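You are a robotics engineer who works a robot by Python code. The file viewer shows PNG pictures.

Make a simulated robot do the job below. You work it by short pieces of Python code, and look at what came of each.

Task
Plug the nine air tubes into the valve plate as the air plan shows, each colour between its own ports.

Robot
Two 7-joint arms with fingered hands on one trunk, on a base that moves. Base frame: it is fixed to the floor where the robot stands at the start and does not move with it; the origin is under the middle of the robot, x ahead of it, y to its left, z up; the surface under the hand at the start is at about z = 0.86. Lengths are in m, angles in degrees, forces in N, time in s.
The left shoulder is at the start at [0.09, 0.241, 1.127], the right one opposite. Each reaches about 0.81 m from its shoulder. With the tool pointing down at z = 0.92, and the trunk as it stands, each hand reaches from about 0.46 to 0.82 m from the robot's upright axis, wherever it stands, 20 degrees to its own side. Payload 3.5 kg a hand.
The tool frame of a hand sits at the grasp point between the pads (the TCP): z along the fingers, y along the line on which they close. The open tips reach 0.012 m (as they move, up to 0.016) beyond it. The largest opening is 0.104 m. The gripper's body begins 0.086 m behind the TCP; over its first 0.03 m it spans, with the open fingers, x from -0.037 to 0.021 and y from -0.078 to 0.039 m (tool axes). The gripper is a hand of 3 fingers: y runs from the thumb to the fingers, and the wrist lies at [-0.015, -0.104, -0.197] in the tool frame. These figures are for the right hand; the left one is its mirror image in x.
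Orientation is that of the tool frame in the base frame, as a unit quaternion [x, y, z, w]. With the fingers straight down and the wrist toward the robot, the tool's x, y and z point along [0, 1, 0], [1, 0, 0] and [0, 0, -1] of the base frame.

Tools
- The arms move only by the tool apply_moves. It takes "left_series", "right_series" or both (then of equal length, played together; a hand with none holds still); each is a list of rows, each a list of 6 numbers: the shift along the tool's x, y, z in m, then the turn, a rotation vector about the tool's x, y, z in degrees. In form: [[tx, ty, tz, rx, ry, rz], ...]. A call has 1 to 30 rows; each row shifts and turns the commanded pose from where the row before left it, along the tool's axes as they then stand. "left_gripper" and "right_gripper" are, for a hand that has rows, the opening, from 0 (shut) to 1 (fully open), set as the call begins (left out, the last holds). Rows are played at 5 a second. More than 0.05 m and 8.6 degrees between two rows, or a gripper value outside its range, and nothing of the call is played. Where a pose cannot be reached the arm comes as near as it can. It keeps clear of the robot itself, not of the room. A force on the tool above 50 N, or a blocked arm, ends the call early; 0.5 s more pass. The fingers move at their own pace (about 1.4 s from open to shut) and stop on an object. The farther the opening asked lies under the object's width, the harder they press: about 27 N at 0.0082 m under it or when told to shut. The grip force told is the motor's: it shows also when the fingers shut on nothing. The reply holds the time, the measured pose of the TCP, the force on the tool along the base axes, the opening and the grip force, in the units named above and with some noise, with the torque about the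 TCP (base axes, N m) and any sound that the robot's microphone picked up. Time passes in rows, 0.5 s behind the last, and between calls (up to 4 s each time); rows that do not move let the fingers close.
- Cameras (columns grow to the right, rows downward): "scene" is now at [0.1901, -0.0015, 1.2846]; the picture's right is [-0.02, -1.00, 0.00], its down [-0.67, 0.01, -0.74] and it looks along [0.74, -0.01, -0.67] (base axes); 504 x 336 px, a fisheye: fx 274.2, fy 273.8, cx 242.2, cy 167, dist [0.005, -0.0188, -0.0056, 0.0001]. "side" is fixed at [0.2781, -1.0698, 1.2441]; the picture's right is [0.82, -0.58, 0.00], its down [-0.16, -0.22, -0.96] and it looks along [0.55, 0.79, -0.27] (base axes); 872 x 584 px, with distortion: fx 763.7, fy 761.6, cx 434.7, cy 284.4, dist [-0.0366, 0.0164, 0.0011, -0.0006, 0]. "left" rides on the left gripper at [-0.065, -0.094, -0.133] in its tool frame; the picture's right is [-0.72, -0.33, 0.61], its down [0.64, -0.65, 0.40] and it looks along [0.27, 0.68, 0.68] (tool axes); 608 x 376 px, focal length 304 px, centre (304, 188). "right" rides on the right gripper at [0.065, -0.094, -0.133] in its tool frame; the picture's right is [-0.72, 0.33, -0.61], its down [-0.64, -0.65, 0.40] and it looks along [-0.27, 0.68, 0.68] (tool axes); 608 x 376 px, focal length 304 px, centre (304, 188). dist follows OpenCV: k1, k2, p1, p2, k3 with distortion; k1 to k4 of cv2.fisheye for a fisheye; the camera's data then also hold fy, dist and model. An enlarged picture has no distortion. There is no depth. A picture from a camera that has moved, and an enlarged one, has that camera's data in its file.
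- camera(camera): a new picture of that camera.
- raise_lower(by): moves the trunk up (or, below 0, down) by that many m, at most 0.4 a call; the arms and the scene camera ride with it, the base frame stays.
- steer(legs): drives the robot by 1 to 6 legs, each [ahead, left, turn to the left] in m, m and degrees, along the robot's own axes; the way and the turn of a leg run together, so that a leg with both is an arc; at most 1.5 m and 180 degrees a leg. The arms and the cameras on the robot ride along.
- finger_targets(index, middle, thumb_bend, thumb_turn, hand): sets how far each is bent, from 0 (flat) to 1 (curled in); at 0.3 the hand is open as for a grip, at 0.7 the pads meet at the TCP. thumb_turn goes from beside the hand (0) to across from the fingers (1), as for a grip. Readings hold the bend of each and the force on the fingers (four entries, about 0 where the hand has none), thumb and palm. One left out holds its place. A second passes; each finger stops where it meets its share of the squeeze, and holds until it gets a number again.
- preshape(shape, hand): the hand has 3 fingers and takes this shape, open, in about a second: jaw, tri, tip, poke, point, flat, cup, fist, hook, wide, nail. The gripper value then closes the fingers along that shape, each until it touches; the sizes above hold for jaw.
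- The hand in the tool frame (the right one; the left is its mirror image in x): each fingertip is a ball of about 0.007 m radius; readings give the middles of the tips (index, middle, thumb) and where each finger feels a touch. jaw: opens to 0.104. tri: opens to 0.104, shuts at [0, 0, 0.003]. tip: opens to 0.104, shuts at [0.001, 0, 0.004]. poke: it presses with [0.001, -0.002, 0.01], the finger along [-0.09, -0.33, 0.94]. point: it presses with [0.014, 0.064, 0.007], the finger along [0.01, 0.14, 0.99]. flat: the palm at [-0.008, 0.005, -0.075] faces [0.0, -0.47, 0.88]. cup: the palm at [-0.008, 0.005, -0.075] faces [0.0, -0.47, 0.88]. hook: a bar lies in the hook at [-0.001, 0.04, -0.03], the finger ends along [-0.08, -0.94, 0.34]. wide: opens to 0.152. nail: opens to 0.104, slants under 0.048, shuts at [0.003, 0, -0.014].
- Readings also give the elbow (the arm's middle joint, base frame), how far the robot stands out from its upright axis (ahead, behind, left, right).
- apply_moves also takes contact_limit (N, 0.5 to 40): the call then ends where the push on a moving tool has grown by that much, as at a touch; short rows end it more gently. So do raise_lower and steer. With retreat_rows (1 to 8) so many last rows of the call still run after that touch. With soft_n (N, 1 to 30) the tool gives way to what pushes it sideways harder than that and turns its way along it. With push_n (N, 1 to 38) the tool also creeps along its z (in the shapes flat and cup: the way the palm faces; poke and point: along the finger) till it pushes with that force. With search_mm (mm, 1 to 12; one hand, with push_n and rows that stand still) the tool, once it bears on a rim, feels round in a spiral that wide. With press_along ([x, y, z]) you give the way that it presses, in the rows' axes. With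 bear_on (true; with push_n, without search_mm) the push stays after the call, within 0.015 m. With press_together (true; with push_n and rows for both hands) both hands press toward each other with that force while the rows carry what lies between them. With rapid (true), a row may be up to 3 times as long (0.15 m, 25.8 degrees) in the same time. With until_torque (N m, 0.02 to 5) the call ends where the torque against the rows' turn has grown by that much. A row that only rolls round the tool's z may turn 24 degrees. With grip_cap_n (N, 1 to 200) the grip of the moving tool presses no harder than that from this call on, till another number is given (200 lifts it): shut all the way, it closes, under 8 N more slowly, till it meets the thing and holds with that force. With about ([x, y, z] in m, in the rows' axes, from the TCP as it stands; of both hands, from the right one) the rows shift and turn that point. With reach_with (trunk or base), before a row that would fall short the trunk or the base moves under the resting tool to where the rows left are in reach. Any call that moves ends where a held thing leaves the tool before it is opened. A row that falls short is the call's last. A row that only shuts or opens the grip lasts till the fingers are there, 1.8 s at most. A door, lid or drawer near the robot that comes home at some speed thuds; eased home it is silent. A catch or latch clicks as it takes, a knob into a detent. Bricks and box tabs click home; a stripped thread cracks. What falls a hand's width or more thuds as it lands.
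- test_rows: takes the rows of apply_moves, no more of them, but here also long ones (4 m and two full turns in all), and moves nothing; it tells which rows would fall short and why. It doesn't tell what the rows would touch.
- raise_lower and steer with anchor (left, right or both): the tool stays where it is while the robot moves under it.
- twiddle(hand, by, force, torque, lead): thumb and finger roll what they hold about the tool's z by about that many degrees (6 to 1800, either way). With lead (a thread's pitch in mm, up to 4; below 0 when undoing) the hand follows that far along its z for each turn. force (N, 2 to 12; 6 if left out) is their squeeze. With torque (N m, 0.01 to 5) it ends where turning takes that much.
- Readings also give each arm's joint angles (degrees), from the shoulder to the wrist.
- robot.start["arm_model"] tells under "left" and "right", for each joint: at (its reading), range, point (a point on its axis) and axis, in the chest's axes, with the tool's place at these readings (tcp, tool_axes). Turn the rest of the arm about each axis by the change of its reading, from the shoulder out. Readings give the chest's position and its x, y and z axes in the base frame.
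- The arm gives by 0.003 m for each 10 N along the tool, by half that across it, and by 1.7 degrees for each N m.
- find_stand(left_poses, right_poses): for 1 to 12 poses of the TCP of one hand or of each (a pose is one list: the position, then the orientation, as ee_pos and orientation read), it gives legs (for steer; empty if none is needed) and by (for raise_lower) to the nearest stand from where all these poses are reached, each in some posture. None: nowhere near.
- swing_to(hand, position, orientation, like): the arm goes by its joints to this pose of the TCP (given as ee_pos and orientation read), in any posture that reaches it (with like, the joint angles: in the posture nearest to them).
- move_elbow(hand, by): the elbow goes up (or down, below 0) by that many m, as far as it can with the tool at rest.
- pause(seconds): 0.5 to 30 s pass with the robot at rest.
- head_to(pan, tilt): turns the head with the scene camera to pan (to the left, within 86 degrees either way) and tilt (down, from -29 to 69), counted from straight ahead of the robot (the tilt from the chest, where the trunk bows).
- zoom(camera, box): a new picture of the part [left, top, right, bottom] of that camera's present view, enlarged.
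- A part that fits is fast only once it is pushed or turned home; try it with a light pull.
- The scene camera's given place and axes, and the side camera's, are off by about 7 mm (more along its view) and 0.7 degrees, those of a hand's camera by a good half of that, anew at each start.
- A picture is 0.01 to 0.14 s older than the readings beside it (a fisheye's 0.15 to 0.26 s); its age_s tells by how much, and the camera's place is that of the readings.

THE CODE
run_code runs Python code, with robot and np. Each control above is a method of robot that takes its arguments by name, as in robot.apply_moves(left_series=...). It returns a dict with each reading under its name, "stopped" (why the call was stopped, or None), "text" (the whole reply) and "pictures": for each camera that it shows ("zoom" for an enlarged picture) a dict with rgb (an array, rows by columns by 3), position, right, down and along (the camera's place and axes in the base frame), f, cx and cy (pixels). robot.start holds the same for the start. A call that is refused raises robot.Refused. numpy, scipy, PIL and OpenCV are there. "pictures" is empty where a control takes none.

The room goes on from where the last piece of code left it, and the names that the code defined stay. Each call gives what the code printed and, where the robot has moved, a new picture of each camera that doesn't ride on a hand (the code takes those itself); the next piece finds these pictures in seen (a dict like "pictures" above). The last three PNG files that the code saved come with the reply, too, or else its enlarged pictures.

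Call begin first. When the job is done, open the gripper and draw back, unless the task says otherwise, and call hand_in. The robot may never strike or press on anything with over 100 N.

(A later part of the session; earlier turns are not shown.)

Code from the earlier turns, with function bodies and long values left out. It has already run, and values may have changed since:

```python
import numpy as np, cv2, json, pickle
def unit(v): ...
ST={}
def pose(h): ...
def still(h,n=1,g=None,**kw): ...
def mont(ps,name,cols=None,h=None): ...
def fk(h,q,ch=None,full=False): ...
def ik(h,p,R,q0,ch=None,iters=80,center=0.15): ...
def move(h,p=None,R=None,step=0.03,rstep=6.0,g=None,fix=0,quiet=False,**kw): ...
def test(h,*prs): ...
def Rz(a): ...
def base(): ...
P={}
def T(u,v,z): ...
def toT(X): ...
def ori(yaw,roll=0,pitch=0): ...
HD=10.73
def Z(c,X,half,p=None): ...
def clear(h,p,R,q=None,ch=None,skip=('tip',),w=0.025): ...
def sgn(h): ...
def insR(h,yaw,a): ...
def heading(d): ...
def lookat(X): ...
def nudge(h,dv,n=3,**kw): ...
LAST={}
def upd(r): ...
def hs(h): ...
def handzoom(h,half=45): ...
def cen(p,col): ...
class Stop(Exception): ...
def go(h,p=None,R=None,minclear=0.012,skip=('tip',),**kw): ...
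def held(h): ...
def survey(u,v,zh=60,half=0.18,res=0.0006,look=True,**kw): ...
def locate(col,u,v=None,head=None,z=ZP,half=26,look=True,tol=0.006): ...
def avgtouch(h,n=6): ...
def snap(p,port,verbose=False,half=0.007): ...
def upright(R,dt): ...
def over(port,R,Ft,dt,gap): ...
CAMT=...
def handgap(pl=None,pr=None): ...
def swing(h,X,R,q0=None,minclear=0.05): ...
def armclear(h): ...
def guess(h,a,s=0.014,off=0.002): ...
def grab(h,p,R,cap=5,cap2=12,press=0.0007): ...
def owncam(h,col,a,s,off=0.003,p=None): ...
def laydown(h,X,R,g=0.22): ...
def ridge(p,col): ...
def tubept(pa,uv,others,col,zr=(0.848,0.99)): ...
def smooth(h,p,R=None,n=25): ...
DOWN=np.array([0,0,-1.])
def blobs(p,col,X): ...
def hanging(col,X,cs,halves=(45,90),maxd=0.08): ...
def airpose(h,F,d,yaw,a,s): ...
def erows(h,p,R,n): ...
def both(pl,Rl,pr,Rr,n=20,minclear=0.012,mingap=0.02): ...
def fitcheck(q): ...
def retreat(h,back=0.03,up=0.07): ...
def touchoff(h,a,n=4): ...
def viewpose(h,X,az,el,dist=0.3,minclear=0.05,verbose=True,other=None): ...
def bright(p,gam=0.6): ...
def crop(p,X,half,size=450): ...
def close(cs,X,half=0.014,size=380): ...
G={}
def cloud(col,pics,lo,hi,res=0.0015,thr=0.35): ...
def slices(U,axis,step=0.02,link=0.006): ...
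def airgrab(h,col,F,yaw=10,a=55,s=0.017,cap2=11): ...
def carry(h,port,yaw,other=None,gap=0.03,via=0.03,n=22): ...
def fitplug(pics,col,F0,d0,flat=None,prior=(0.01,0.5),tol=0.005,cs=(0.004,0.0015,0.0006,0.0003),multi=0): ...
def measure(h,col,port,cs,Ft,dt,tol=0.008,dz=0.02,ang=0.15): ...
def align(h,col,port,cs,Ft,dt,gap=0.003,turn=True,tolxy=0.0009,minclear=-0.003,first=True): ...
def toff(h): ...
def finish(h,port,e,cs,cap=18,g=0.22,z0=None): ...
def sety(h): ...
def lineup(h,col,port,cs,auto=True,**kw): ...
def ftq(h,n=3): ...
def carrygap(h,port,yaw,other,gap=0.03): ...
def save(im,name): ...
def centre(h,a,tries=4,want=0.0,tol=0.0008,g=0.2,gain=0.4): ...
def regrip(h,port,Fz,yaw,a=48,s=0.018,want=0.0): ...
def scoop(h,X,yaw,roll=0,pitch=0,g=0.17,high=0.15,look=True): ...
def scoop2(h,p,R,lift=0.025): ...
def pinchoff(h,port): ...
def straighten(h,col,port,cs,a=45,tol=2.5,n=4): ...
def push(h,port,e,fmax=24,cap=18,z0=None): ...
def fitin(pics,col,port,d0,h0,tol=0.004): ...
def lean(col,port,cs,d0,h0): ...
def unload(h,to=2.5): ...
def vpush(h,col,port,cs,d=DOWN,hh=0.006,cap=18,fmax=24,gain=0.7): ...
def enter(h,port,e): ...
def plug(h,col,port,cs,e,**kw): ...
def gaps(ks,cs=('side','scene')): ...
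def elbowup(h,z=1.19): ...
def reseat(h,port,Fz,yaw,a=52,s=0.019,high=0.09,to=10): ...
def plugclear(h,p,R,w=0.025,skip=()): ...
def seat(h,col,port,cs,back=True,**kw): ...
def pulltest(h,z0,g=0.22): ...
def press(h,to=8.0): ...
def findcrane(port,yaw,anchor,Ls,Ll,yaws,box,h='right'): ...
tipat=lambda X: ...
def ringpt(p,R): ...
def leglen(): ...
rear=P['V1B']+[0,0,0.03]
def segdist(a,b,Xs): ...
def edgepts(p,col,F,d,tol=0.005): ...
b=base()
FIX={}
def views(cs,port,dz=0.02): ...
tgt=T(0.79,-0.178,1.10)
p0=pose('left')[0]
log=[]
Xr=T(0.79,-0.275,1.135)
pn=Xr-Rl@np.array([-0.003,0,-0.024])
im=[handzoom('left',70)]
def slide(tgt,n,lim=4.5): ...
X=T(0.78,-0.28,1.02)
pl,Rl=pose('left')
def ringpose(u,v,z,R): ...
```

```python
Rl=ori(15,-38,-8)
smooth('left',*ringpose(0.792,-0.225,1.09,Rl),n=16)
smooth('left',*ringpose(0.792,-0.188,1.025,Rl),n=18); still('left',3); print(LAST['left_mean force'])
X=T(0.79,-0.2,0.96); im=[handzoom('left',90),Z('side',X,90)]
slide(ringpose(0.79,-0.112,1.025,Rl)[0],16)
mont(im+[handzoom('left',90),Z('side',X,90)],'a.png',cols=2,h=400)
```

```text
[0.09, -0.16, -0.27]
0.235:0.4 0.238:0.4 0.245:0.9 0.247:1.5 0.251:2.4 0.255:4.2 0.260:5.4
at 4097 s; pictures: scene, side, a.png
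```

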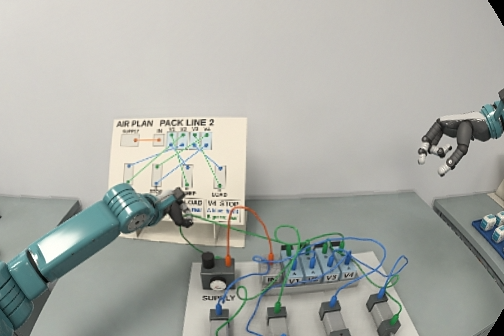

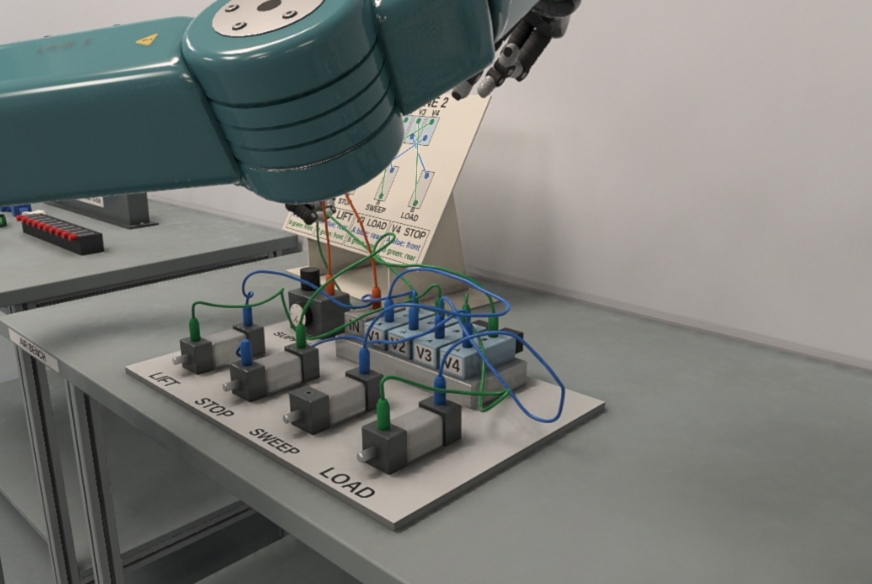

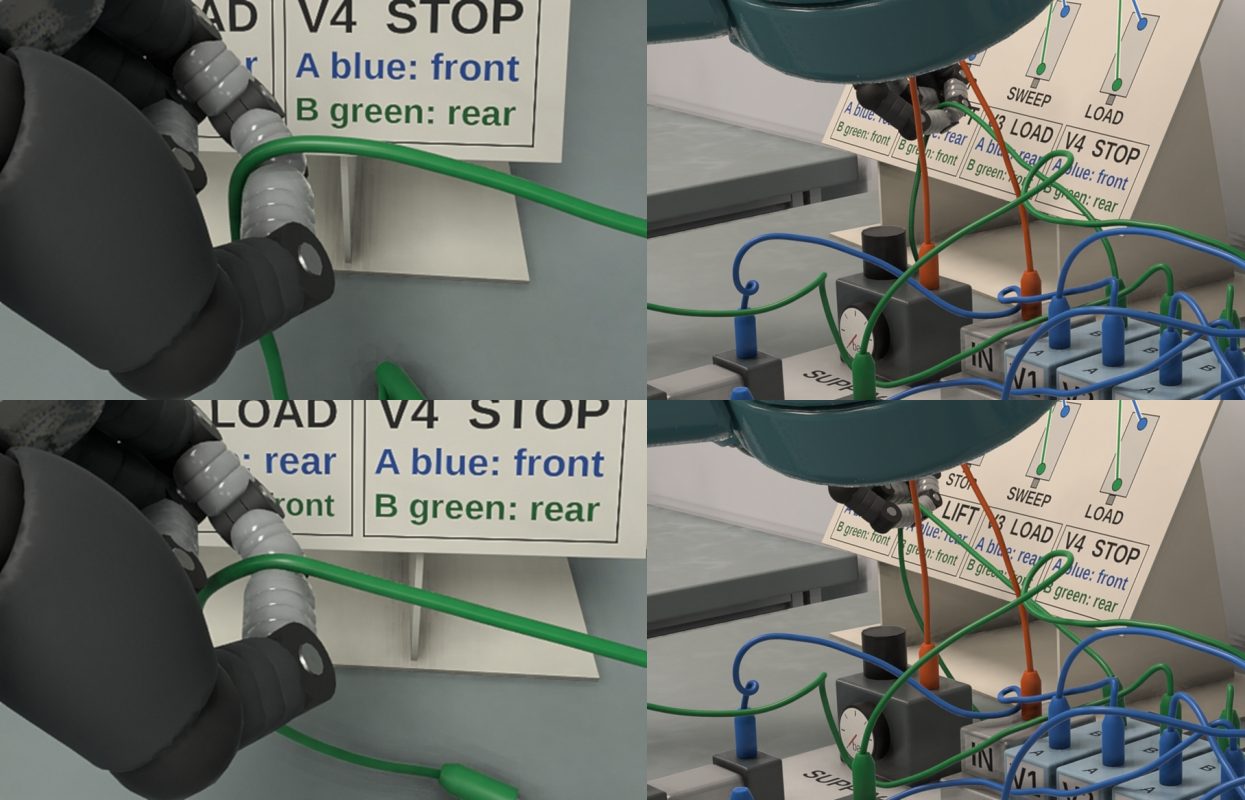

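```python
smooth('left',*ringpose(0.788,-0.175,1.022,Rl),n=8); still('left',2); print(LAST['left_mean force'])
im=[handzoom('left',90)]
Rl2=ori(15,-55,-8)
o=ringpose(0.783,-0.160,0.968,Rl2); q,e,m=ik('left',*o,np.array(ST['left_joint angles'],float),iters=40)
print(clear('left',*o,q,skip=()),plugclear('left',*o),np.linalg.norm(T(0.783,-0.160,0.968)-rear))
r=go('left',*o,step=0.005,contact_limit=4,quiet=True); print(r['stopped']); still('left',3); print(LAST['left_mean force'])
X=T(0.79,-0.2,0.96); lookat(X)
mont(im+[handzoom('left',90),Z('scene',X,45),Z('right',X,60)],'a.png',cols=2,h=400)
```

```text
[0.28, 0.06, -0.11]
(0.0158, 'thumb', 'knob') (0.0658, 'tip', 'SUP') 0.2455026553966067
None
[-0.09, 0.01, -0.24]
at 4104 s; pictures: scene, side, a.png
```

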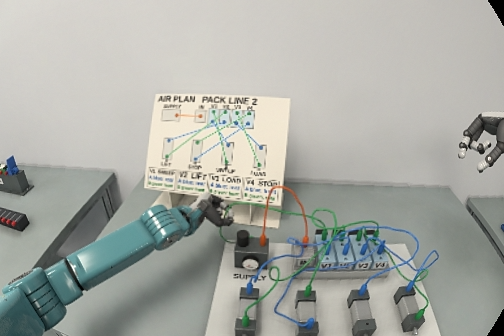

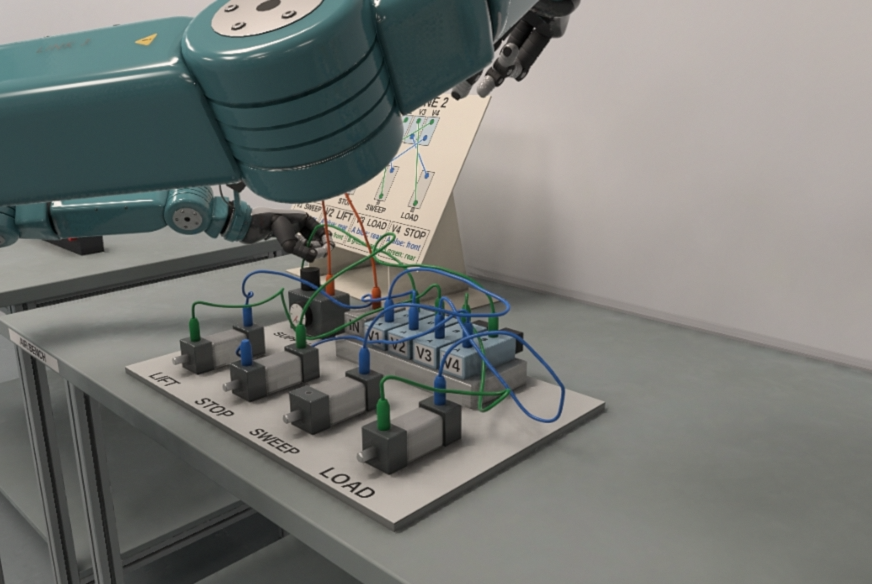

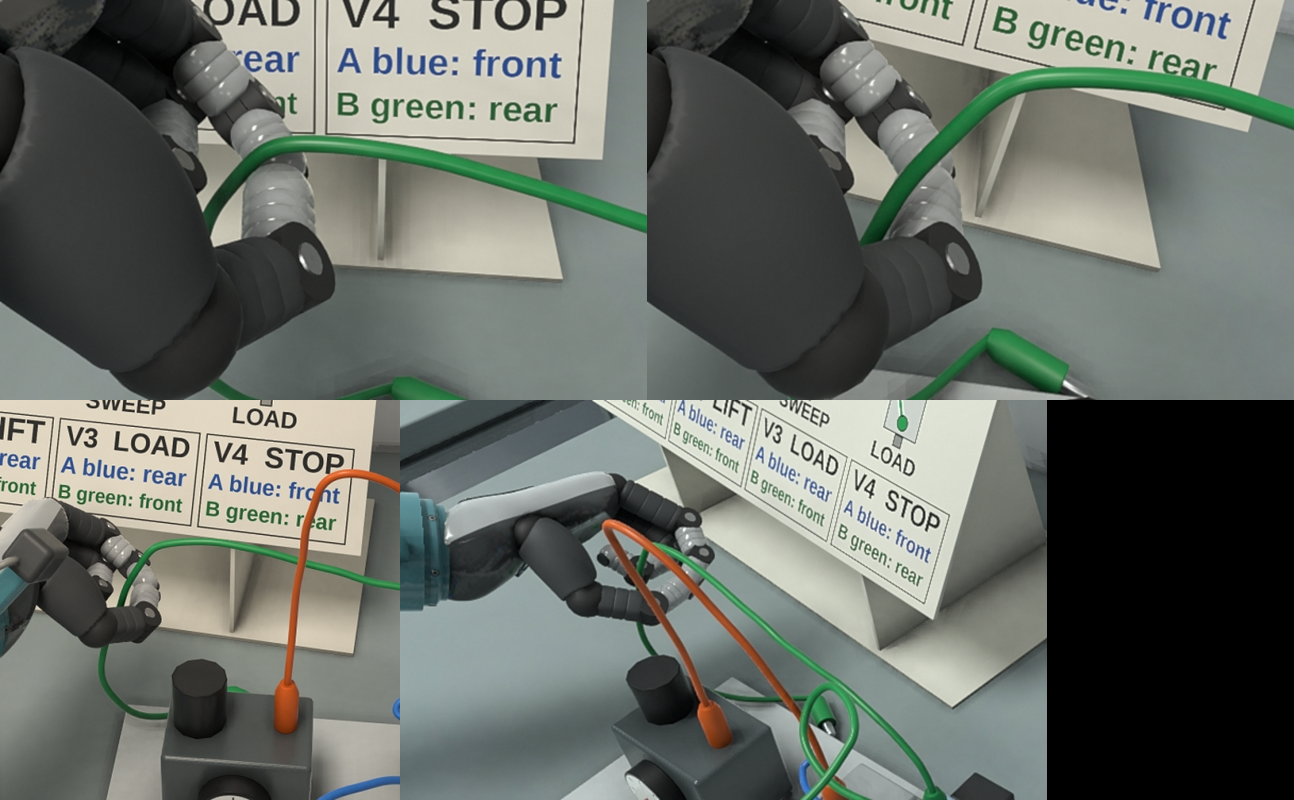

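```python
o=ringpose(0.783,-0.108,0.968,Rl2); print(clear('left',*o),np.linalg.norm(T(0.783,-0.108,0.968)-rear))
slide(o[0],12,lim=2.5)
mont([handzoom('left',90),Z('scene',X,45)],'a.png',h=400)
```

```text
(0.0393, 'fing', 'board0') 0.2971252106235179
0.250:0.5 0.254:0.3 0.257:0.2 0.265:0.2 0.266:0.6 0.273:0.6 0.275:0.4 0.280:0.6 0.284:1.2 0.287:0.6 0.294:0.3 0.296:0.5
at 4117 s; pictures: scene, side, a.png
```

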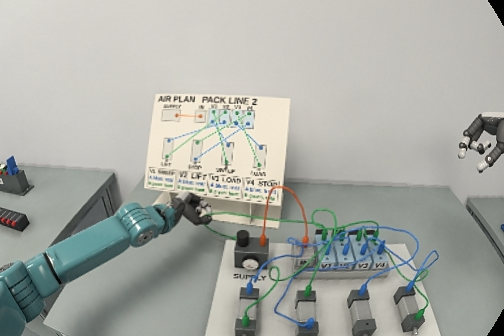

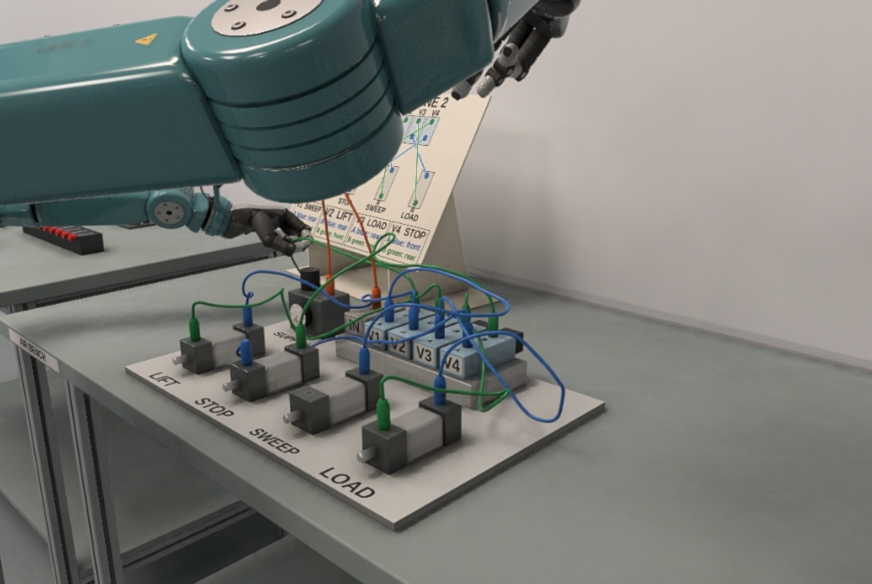

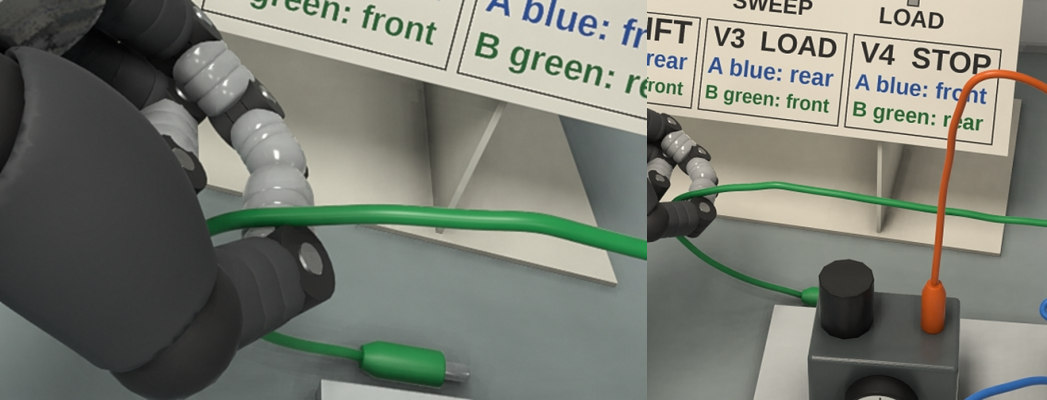

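```python
for w,oo,n in (((0.79,-0.15,1.06),(12,-42,0),18),((0.79,-0.21,1.15),(10,-35,0),16),((0.78,-0.33,1.22),(10,-32,-5),22),((0.755,-0.42,1.235),(10,-30,-8),18)):
    o=ringpose(*w,ori(*oo)); print(round(np.linalg.norm(T(*w)-rear),3),clear('left',*o),end=' ')
    smooth('left',*o,n=n); still('left',2); f=np.linalg.norm(LAST['left_mean force']); print(round(f,1))
    if f>3: break
X=T(0.755,-0.40,1.09); lookat(X)
mont([handzoom('left',90),Z('scene',X,75)],'a.png',h=500)
```

```text
0.278 (0.0618, 'mid', 'board1') 0.5
0.28 (0.1079, 'mid', 'board2') 0.3
0.28 (0.1553, 'mid', 'board3') 0.1
0.285 (0.2028, 'mid', 'board3') 0.8
at 4141 s; pictures: scene, side, a.png
```

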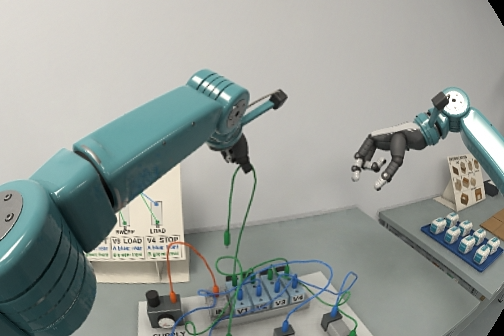

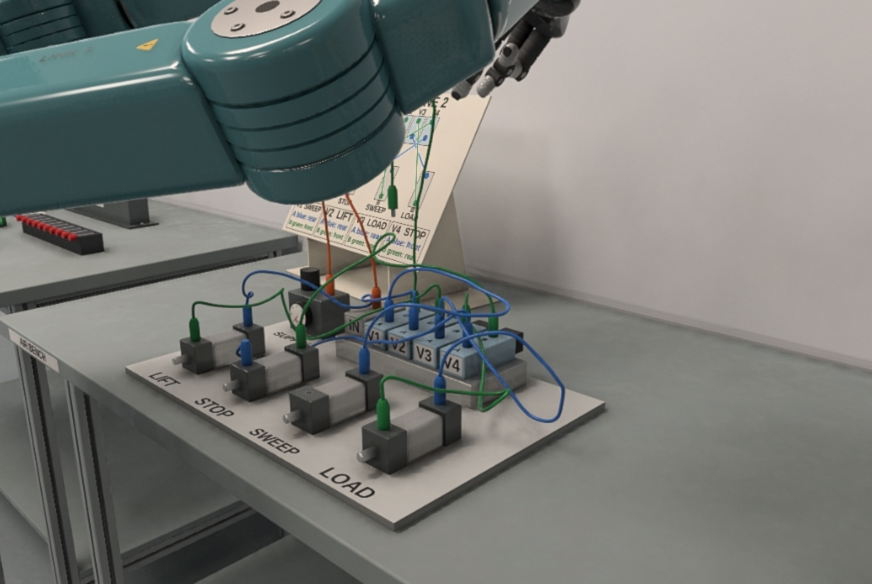

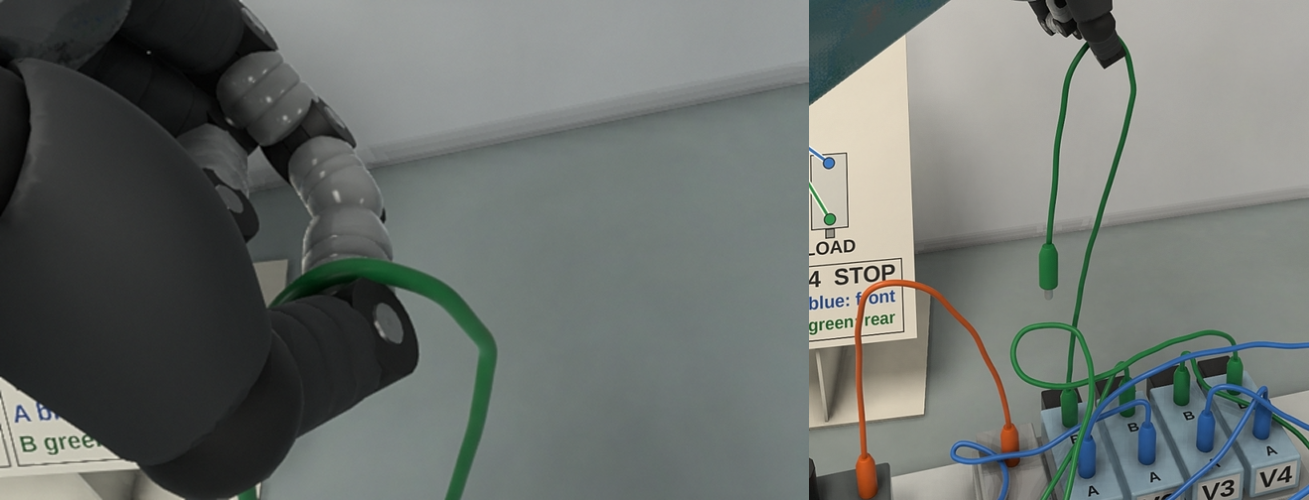

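```python
for w,oo,n in (((0.75,-0.45,1.232),(10,-30,-8),10),((0.665,-0.46,1.218),(10,-30,-5),24)):
    o=ringpose(*w,ori(*oo)); print(round(np.linalg.norm(T(*w)-rear),3),clear('left',*o),handgap(o,pose('right')),end=' ')
    smooth('left',*o,n=n); still('left',2); f=np.linalg.norm(LAST['left_mean force']); print(round(f,1))
b=base(); bt=toT([b[0],b[1],0]); print(bt)
r=upd(robot.steer(legs=[[float(0.05-bt[0]),float(-0.45-bt[1]),0]],anchor='left')); print(r['stopped']); b=base(); print(toT([b[0],b[1],0]),b[2]-HD)
print(toT(pose('left')[0]),toT(pose('right')[0]))
for yaw in (-10,5,20):
    p2,R2,nv=airpose('right',P['SWEEPf'],DOWN,yaw,50,0.017)
    print(yaw,test('right',(T(0.55,-0.6,1.15),R2),(p2+[0,0,0.05],R2),(p2,R2)).split('\n')[0][:70],clear('right',p2,R2,skip=('tip',)),plugclear('right',p2,R2))
X=T(0.60,-0.47,0.98); lookat(X)
mont([Z('scene',X,80)],'a.png',h=600)
```

```text
0.285 (0.2181, 'mid', 'board3') 0.154 Traceback (most recent call last):
  File "code306", line 3, in <module>
    smooth('left',*o,n=n); still('left',2); f=np.linalg.norm(LAST['left_mean force']); print(round(f,1))
    ~~~~~~^^^^^^^^^^^^^^^
Stop: reach: left hand would fall short: row 1 (row 1: joint 2 at its end (1 is at the shoulder); short by 0.027 m and 1.0 degrees; no clear posture reaches the last pose from here; it does with the base 0.1 m ahead and 0.0 to the left; it does with the tool turned by [-13.0, -26.0, 8.0] degrees about the base axes; with reach_with the robot looks for a place from which the rows are in reach)
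at 4145 s; pictures: scene, side
```

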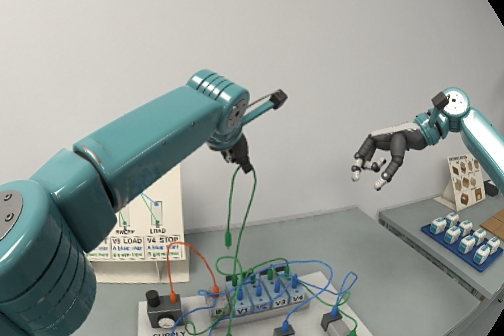

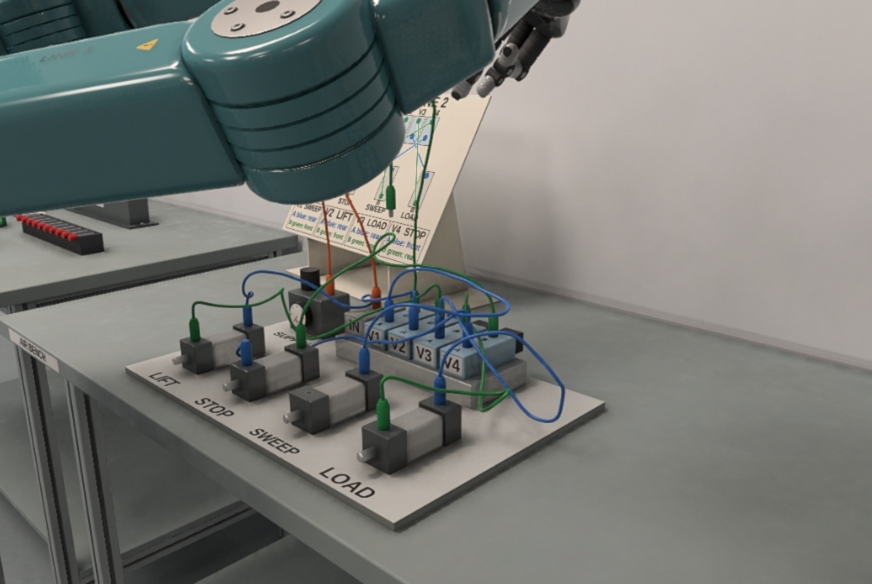

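```python
b=base(); bt=toT([b[0],b[1],0]); print(bt)
r=upd(robot.steer(legs=[[0.0,float(-0.46-bt[1]),0]],anchor='left')); print(r['stopped']); b=base(); print(toT([b[0],b[1],0]),b[2]-HD)
print(toT(pose('left')[0]),toT(pose('right')[0]))
for w,oo,n in (((0.75,-0.45,1.232),(10,-30,-8),10),((0.665,-0.46,1.218),(10,-30,-5),24)):
    o=ringpose(*w,ori(*oo)); print(round(np.linalg.norm(T(*w)-rear),3),clear('left',*o),handgap(o,pose('right')),end=' ')
    smooth('left',*o,n=n); still('left',2); f=np.linalg.norm(LAST['left_mean force']); print(round(f,1))
for yaw in (-10,5,20):
    p2,R2,nv=airpose('right',P['SWEEPf'],DOWN,yaw,50,0.017)
    print(yaw,test('right',(T(0.55,-0.6,1.15),R2),(p2+[0,0,0.05],R2),(p2,R2)).split('\n')[0][:70],clear('right',p2,R2,skip=('tip',)),plugclear('right',p2,R2))
X=T(0.60,-0.47,0.98); lookat(X)
mont([Z('scene',X,80)],'a.png',h=600)
```

```text
[ 0.0928 -0.2706  0.    ]
None
[ 0.0944 -0.4565  0.    ] 0.6699999999999999
[ 0.7609 -0.4268  1.2134] [ 0.6244 -0.8076  1.2208]
0.285 (0.2181, 'mid', 'board3') 0.324 0.7
0.288 (0.2801, 'mid', 'board2') 0.313 3.9
-10 every row is in reach (0.0229, 'thumb', 'cyl2') (0.0429, 'fing', 'SWEEPr')
5 every row is in reach (0.0229, 'thumb', 'cyl2') (0.0372, 'fing', 'SWEEPr')
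20 every row is in reach (0.0229, 'thumb', 'cyl2') (0.0262, 'mid', 'SWEEPr')
at 4164 s; pictures: scene, side, a.png
```

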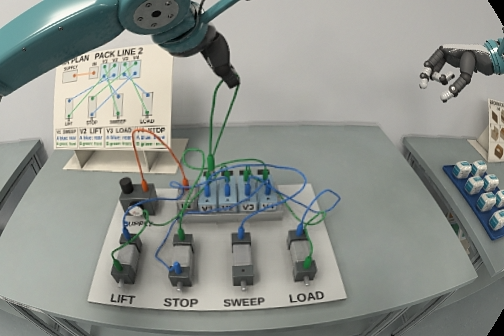

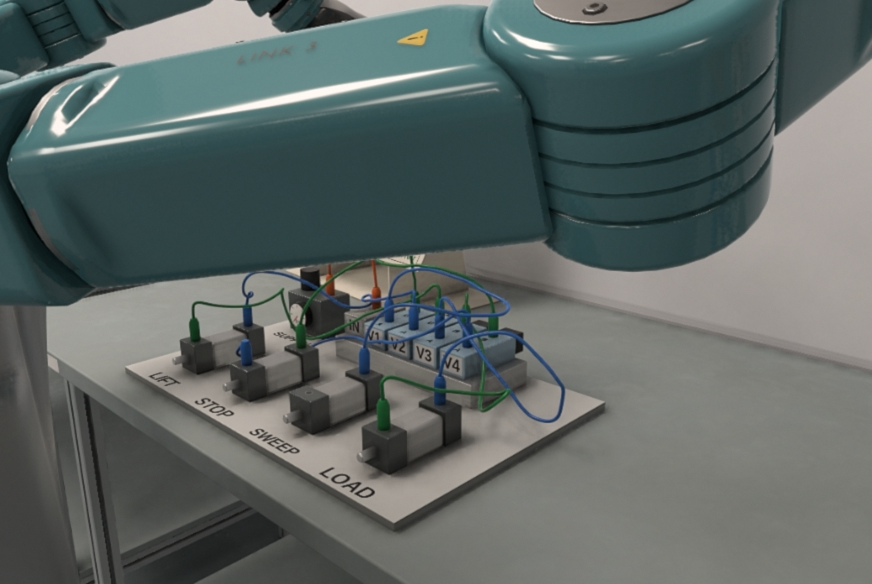

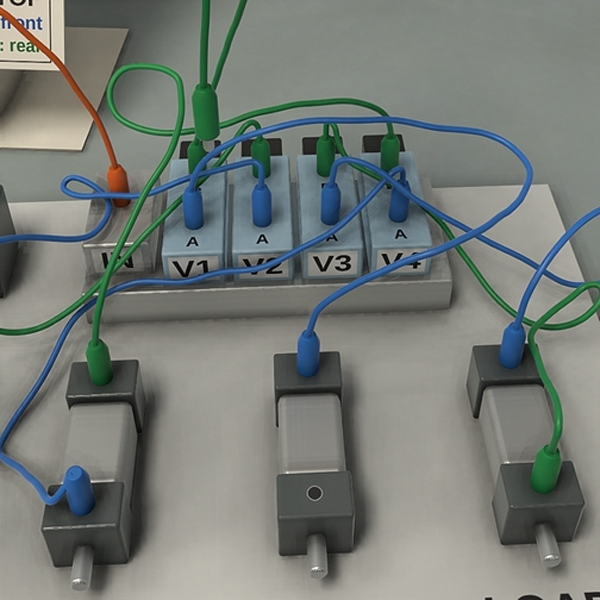

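```python
smooth('left',*ringpose(0.668,-0.458,1.207,ori(10,-30,-5)),n=8); still('left',2); print(LAST['left_mean force'])
go('right',T(0.615,-0.54,1.09),insR('right',8,48),g=0.33,quiet=True); elbowup('right',1.22)
upd(robot.pause(seconds=10))
X=T(0.645,-0.42,1.055); lookat(X)
try:
    F,d,ims,q=hanging('green',X,['scene','right'],maxd=0.04)
except Stop as ex: print(ex); ims=[]
mont(ims+[Z('scene',X,45),Z('right',X,110),Z('side',X,70)],'a.png',h=360)
```

```text
[0.02, 0.27, -0.17]
hanging [ 0.6392 -0.4291  1.0344] [-0.02  0.   -1.  ] [(207, 0.73), (160, 0.81)]
at 4187 s; pictures: scene, side, a.png
```

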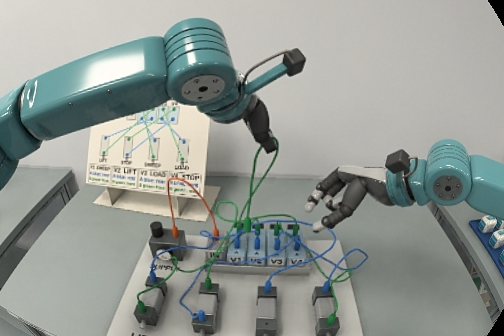

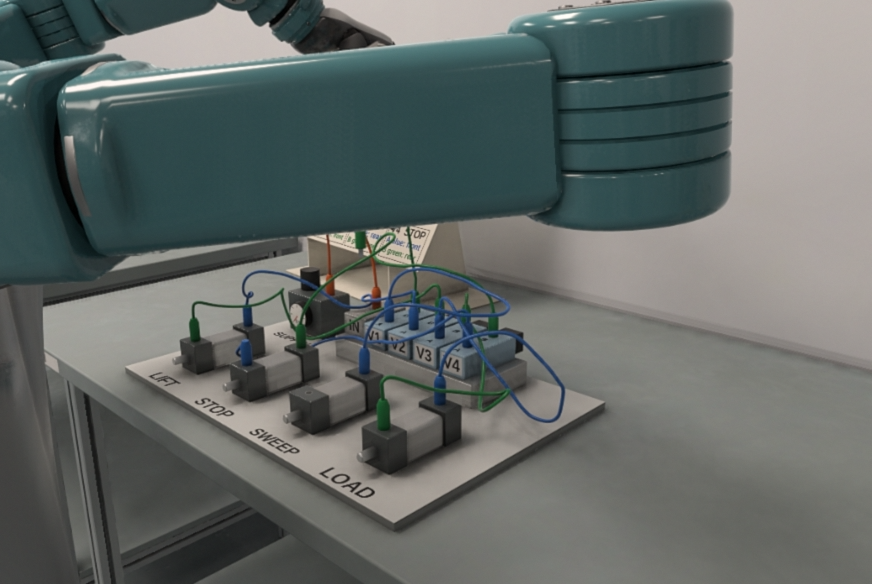

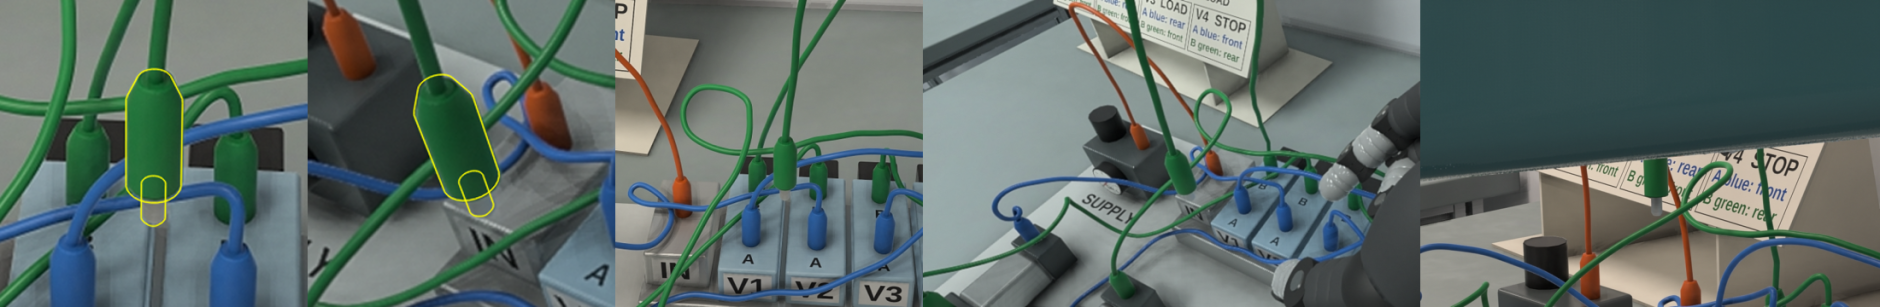

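```python
p2,R2,nv=airpose('right',F,DOWN,3,48,0.017); print(handgap(pose('left'),(p2,R2)))
ims=airgrab('right','green',F,yaw=3,a=48,g=0.3,s=0.0175); sety('right')
mont(ims+[Z('scene',F+[0,0,0.06],70)],'a.png',h=400)
```

```text
0.035
air off -1.5 [(260, 0.76)]
air off -1.3 [(260, 0.74)]
air off 0.2 [(260, 0.74)]
touch off 0.7; t=4205.6 w=0.0047 ff=7.6 F=[0.03, -0.01, -0.35] ffs=[8.7, 0.1, 8.8] tips=[0.0011, 0.0106, 0.0054],[0.0012, -0.012, 0.0031] touch=[[0.0014, 0.0063, 0.0037], None, [0.0007, -0.0063, 0.0039]]
at 4206 s; pictures: scene, side, a.png
```

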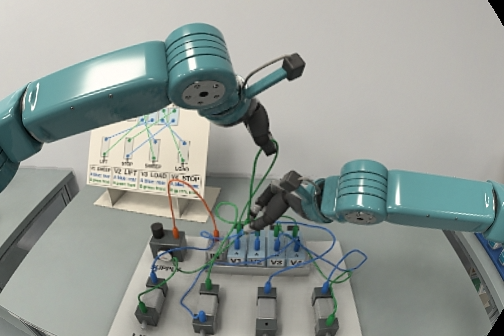

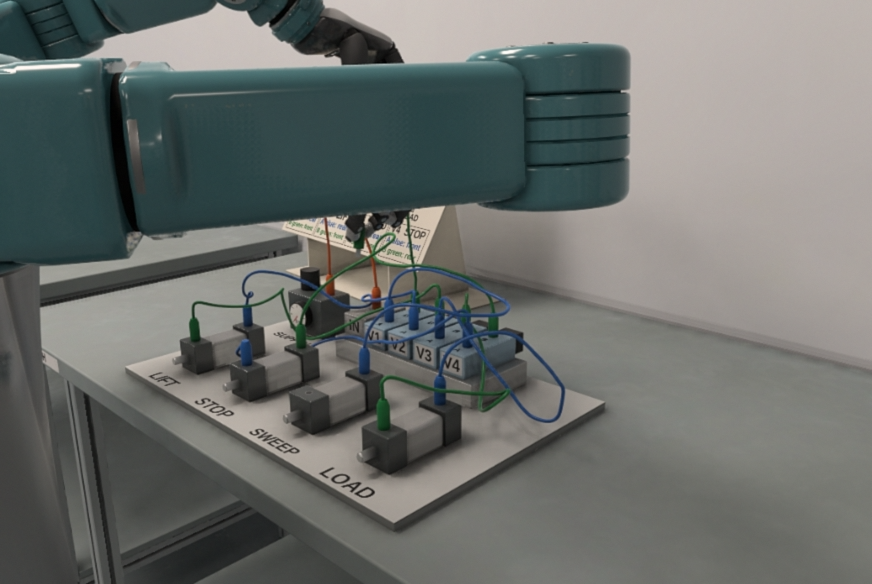

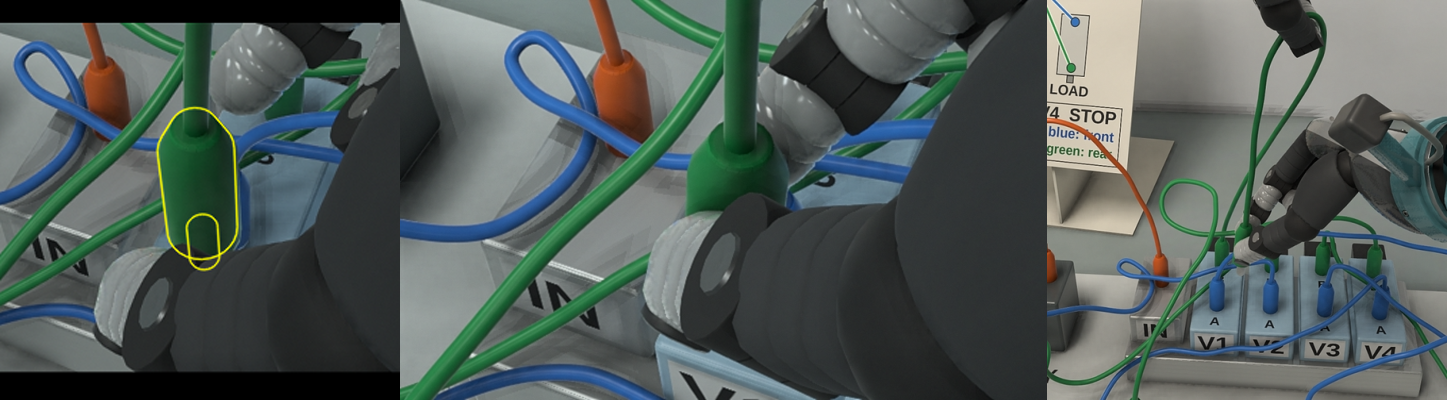

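```python
Ft,dt=G['right']; pr,Rr=pose('right'); R=Rz(3-heading(Rr[:,1]))@upright(Rr,dt)
p=over('SWEEPf',R,Ft,dt,0.075)
o=ringpose(0.585,-0.435,1.125,ori(-10,-35,0))
print(np.linalg.norm(ringpt(*o)-rear),np.linalg.norm(ringpt(*o)-(p+R@(Ft-dt*0.03))),leglen(),handgap(o,(p,R)))
print(both(*o,p,R,n=28)); still('right',3); print(hs('right'))
X=T(0.6,-0.45,1.02); lookat(X); im=[Z('scene',X,90)]
still('left',7,g=0.6)
pl,Rl_=pose('left')
r=move('left',pl-Rl_[:,2]*0.06,Rl_,step=0.008,contact_limit=3,quiet=True); print(r['stopped'])
im+=[Z('scene',X,90),handzoom('left',110)]
mont(im,'a.png',h=500); print(hs('right'))
```

```text
0.2456813036119807 0.13040311579505035 0.1486 0.058
0.035825239682363424
t=4214.5 w=0.0027 ff=8.3 F=[0.42, 0.04, -0.09] ffs=[8.6, 0.0, 8.4] tips=[0.0006, 0.0114, 0.0045],[-0.0001, -0.0122, 0.0039] touch=[[-0.0006, 0.0056, 0.0041], None, [0.0003, -0.006, 0.0042]]
None
t=4220.7 w=0.0033 ff=8.0 F=[-0.2, -0.2, 0.2] ffs=[8.8, 0.0, 8.7] tips=[0.0006, 0.0114, 0.0045],[-0.0001, -0.0122, 0.0039] touch=[[-0.0001, 0.0066, 0.0039], None, [0.0003, -0.0056, 0.003]]
at 4221 s; pictures: scene, side, a.png
```

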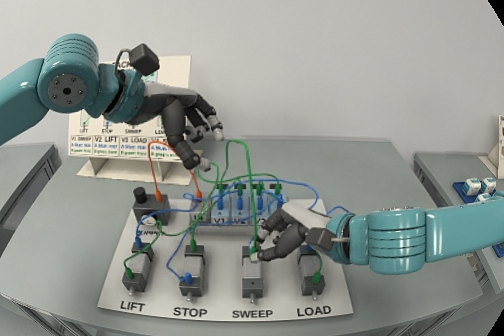

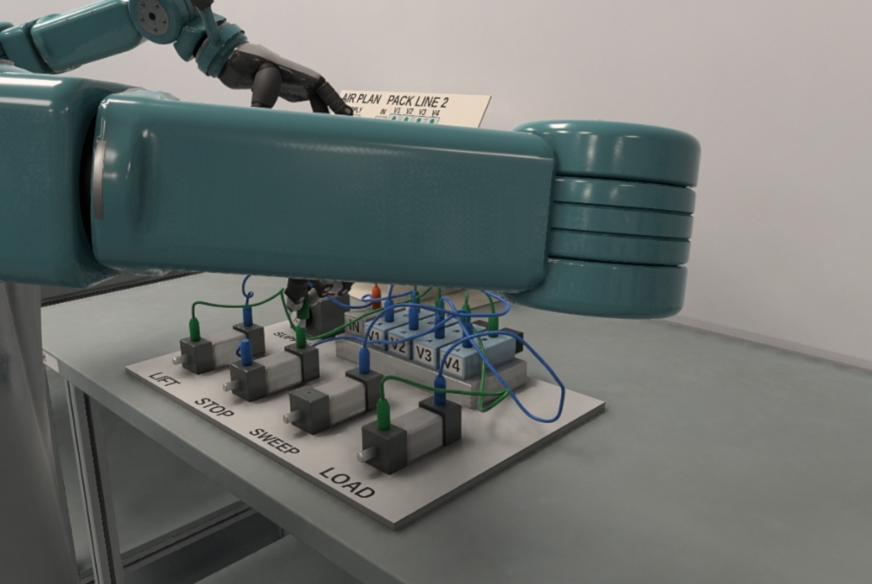

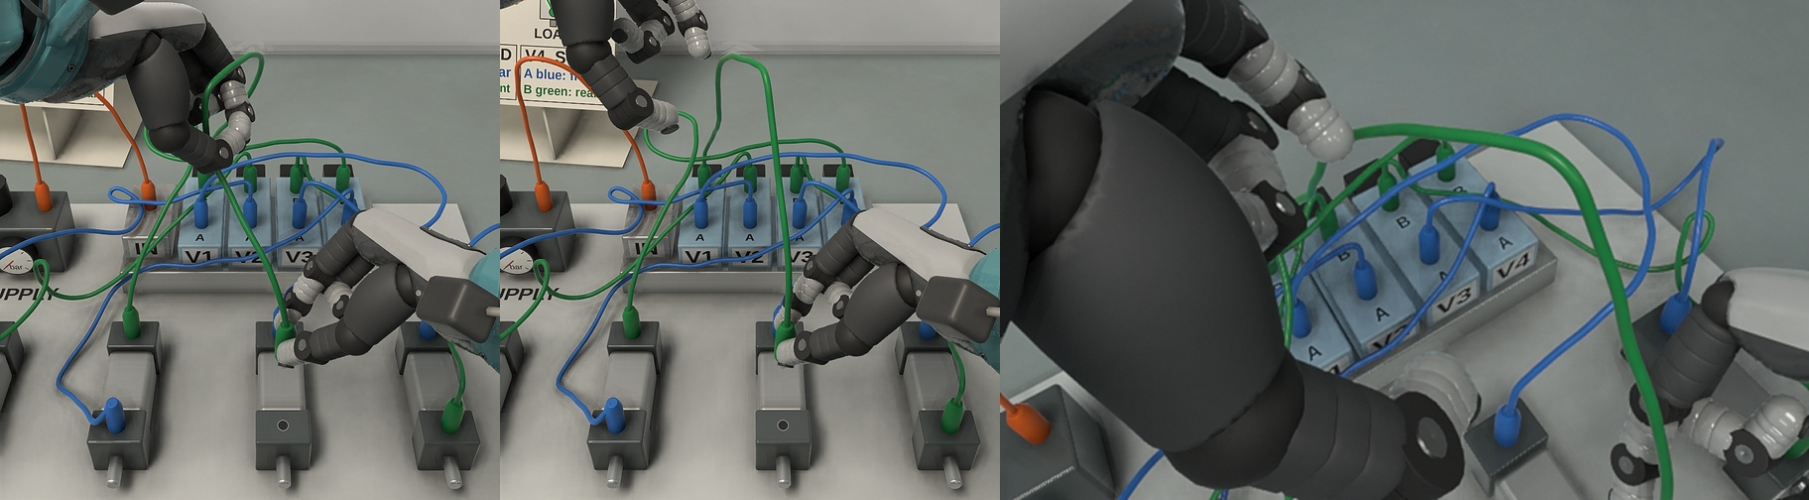

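```python
o=(T(0.535,-0.35,1.09),ori(-20,-40,5)); 
cp,cR=CAMT['left']; c=o[0]+o[1]@cp; w=(o[1]@cR).T@(P['SWEEPf']+[0,0,0.02]-c); print(toT(c),304+304*w[0]/w[2],188+304*w[1]/w[2],clear('left',*o),test('left',o).split('\n')[0][:60])
go('left',*o,g=0.3,quiet=True)
p=over('SWEEPf',R,Ft,dt,0.008)
go('right',p+[0,0,0.015],R,step=0.01,quiet=True); print(toT(ST['right_elbow'])); elbowup('right',1.2); print(toT(ST['right_elbow']))
go('right',p,R,step=0.006,fix=1,quiet=True,minclear=0.005); still('right',3); print(hs('right'),armclear('right'))
lookat(P['SWEEPf'])
cs=['side','scene','left']
lineup('right','green','SWEEPf',cs,auto=False); print(toT(G['e'])*1000,hs('right'))
```

```text
[ 0.4718 -0.2837  1.2396] 391.38156945145823 269.9052491959666 (0.1917, 'fing', 'cyl1') every row is in reach
[ 0.3854 -0.8977  1.132 ]
[ 0.4075 -0.8785  1.1942]
t=4227.3 w=0.0042 ff=8.2 F=[-0.08, 0.08, -0.07] ffs=[8.7, 0.1, 8.7] tips=[0.0006, 0.0114, 0.0045],[-0.0009, -0.0123, 0.0032] touch=[[0.0002, 0.0069, 0.0036], None, [-0.0004, -0.006, 0.0043]] (0.1085, 'wrist', 'cyl3')
a=51 ytilt=-2 s=16.4 off=0.1 offy=-0.6 | tilt=3.7 tip [-1.5  1.1  7.9] [(252, 0.74), (144, 0.53), (133, 0.77)] [(1, [-0.0, 0.1]), (1, [-0.4, 0.4]), (1, [-0.3, -0.3])]
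a=51 ytilt=-2 s=17.6 off=-0.3 offy=-0.2 | tilt=0.2 tip [ 1.7 -0.1  3.6] [(260, 0.72), (142, 0.51), (128, 0.77)] [(1, [-0.0, 0.0]), (1, [-0.4, -0.3]), (1, [-0.3, -0.2])]
a=51 ytilt=-2 s=17.0 off=-0.8 offy=-1.2 | tilt=0.2 tip [0.9 1.3 2.7] [(260, 0.72), (141, 0.5), (128, 0.77)] [(1, [-0.0, 0.0]), (1, [-0.4, -0.2]), None]
a=50 ytilt=-2 s=17.6 off=1.6 offy=-1.0 | tilt=0.4 tip [-0.5 -0.9  3.6] [(260, 0.72), (140, 0.49), (128, 0.77)] [(1, [-0.0, 0.0]), (1, [-0.4, -0.4]), (1, [-0.2, -0.1])]
a=51 ytilt=-2 s=17.5 off=0.7 offy=-0.8 | tilt=0.4 tip [0.6 0.3 2.5] [(260, 0.72), (140, 0.49), (127, 0.7)] [(1, [0.0, 0.0]), (1, [-0.4, -0.2]), (1, [-0.3, -0.5])]
[-0.5901 -0.2811 -2.5208] t=4232.1 w=0.0042 ff=8.2 F=[-0.21, 0.66, 0.63] ffs=[8.7, 0.0, 8.7] tips=[0.0006, 0.0114, 0.0045],[-0.0009, -0.0123, 0.0032] touch=[[0.0005, 0.0062, 0.0048], None, [0.0001, -0.0063, 0.0041]]
at 4232 s; pictures: scene, side, b.png
```

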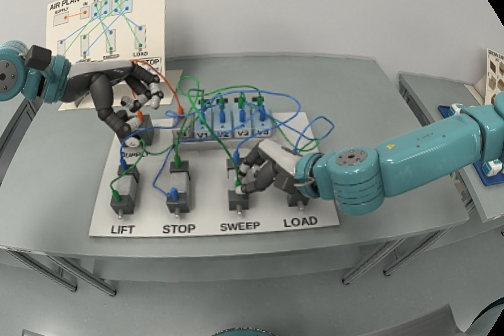

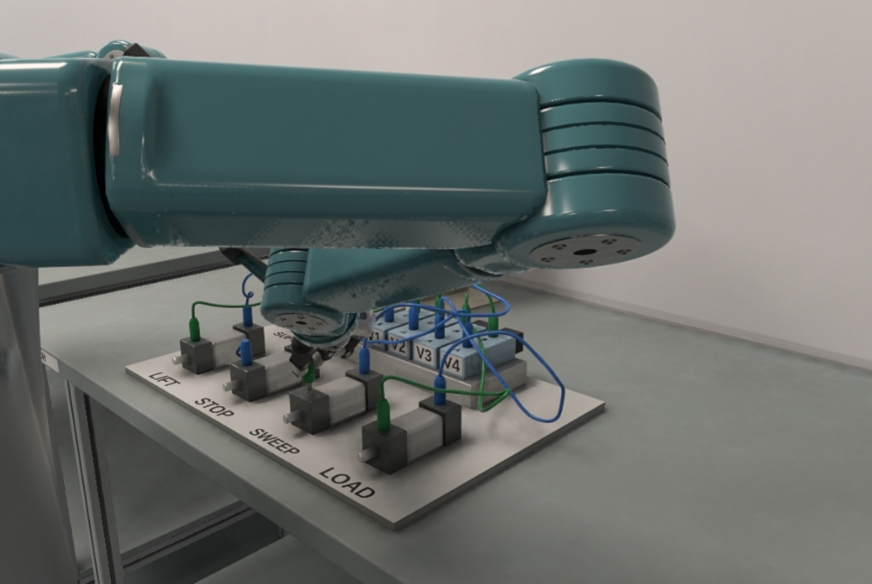

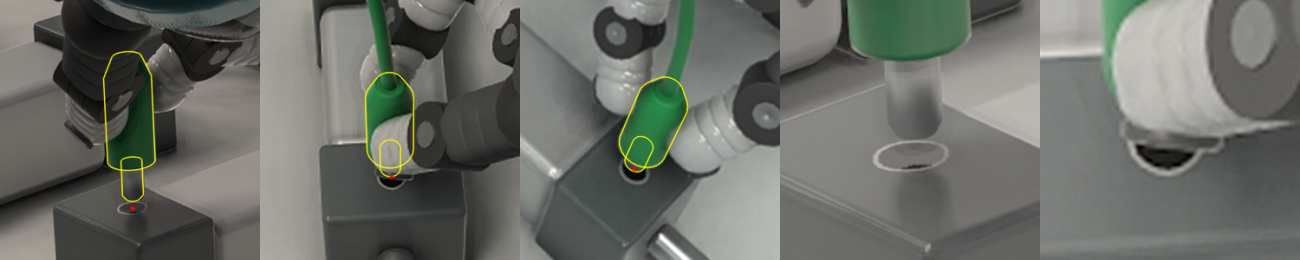

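```python
FIX[('left','SWEEPf')]=[-0.3,-0.25]; FIX[('side','SWEEPf')]=[0,0]; FIX[('scene','SWEEPf')]=[-0.4,-0.2]
try: dep=enter('right','SWEEPf',G['e'])
except Stop as ex: print(ex)
d,hh,q=lean('green','SWEEPf',cs,DOWN,0.008); print(toT(d)*57.3,hh,q)
mont(close(['side','left'],P['SWEEPf']+[0,0,0.003],0.011,400)+G['ims'],'a.png',h=350); print(hs('right'))
```

```text
enter [0.1 0.2 0. ] -1.5:0.2(0.0,-0.4) 1.3:-0.2(-0.0,-0.1) 1.8:-0.1(0.5,0.2) 2.5:1.2(0.2,0.2) 2.9:1.9(0.2,-0.3) 5.6:3.2(0.1,0.0) 5.6:2.9(0.4,-0.2) 5.4:3.4(-0.2,-0.5)
[  0.8454   1.2492 -57.2801] 0.006181722634542202 [0.71, 0.5, 0.75]
t=4242.4 w=0.0058 ff=10.1 F=[-0.09, -0.41, 3.37] ffs=[10.9, 0.0, 11.0] tips=[0.0008, 0.0095, 0.0044],[-0.0004, -0.0112, 0.0025] touch=[[0.0012, 0.007, 0.0041], None, [-0.0002, -0.0074, 0.0043]]
at 4242 s; pictures: scene, side, a.png
```

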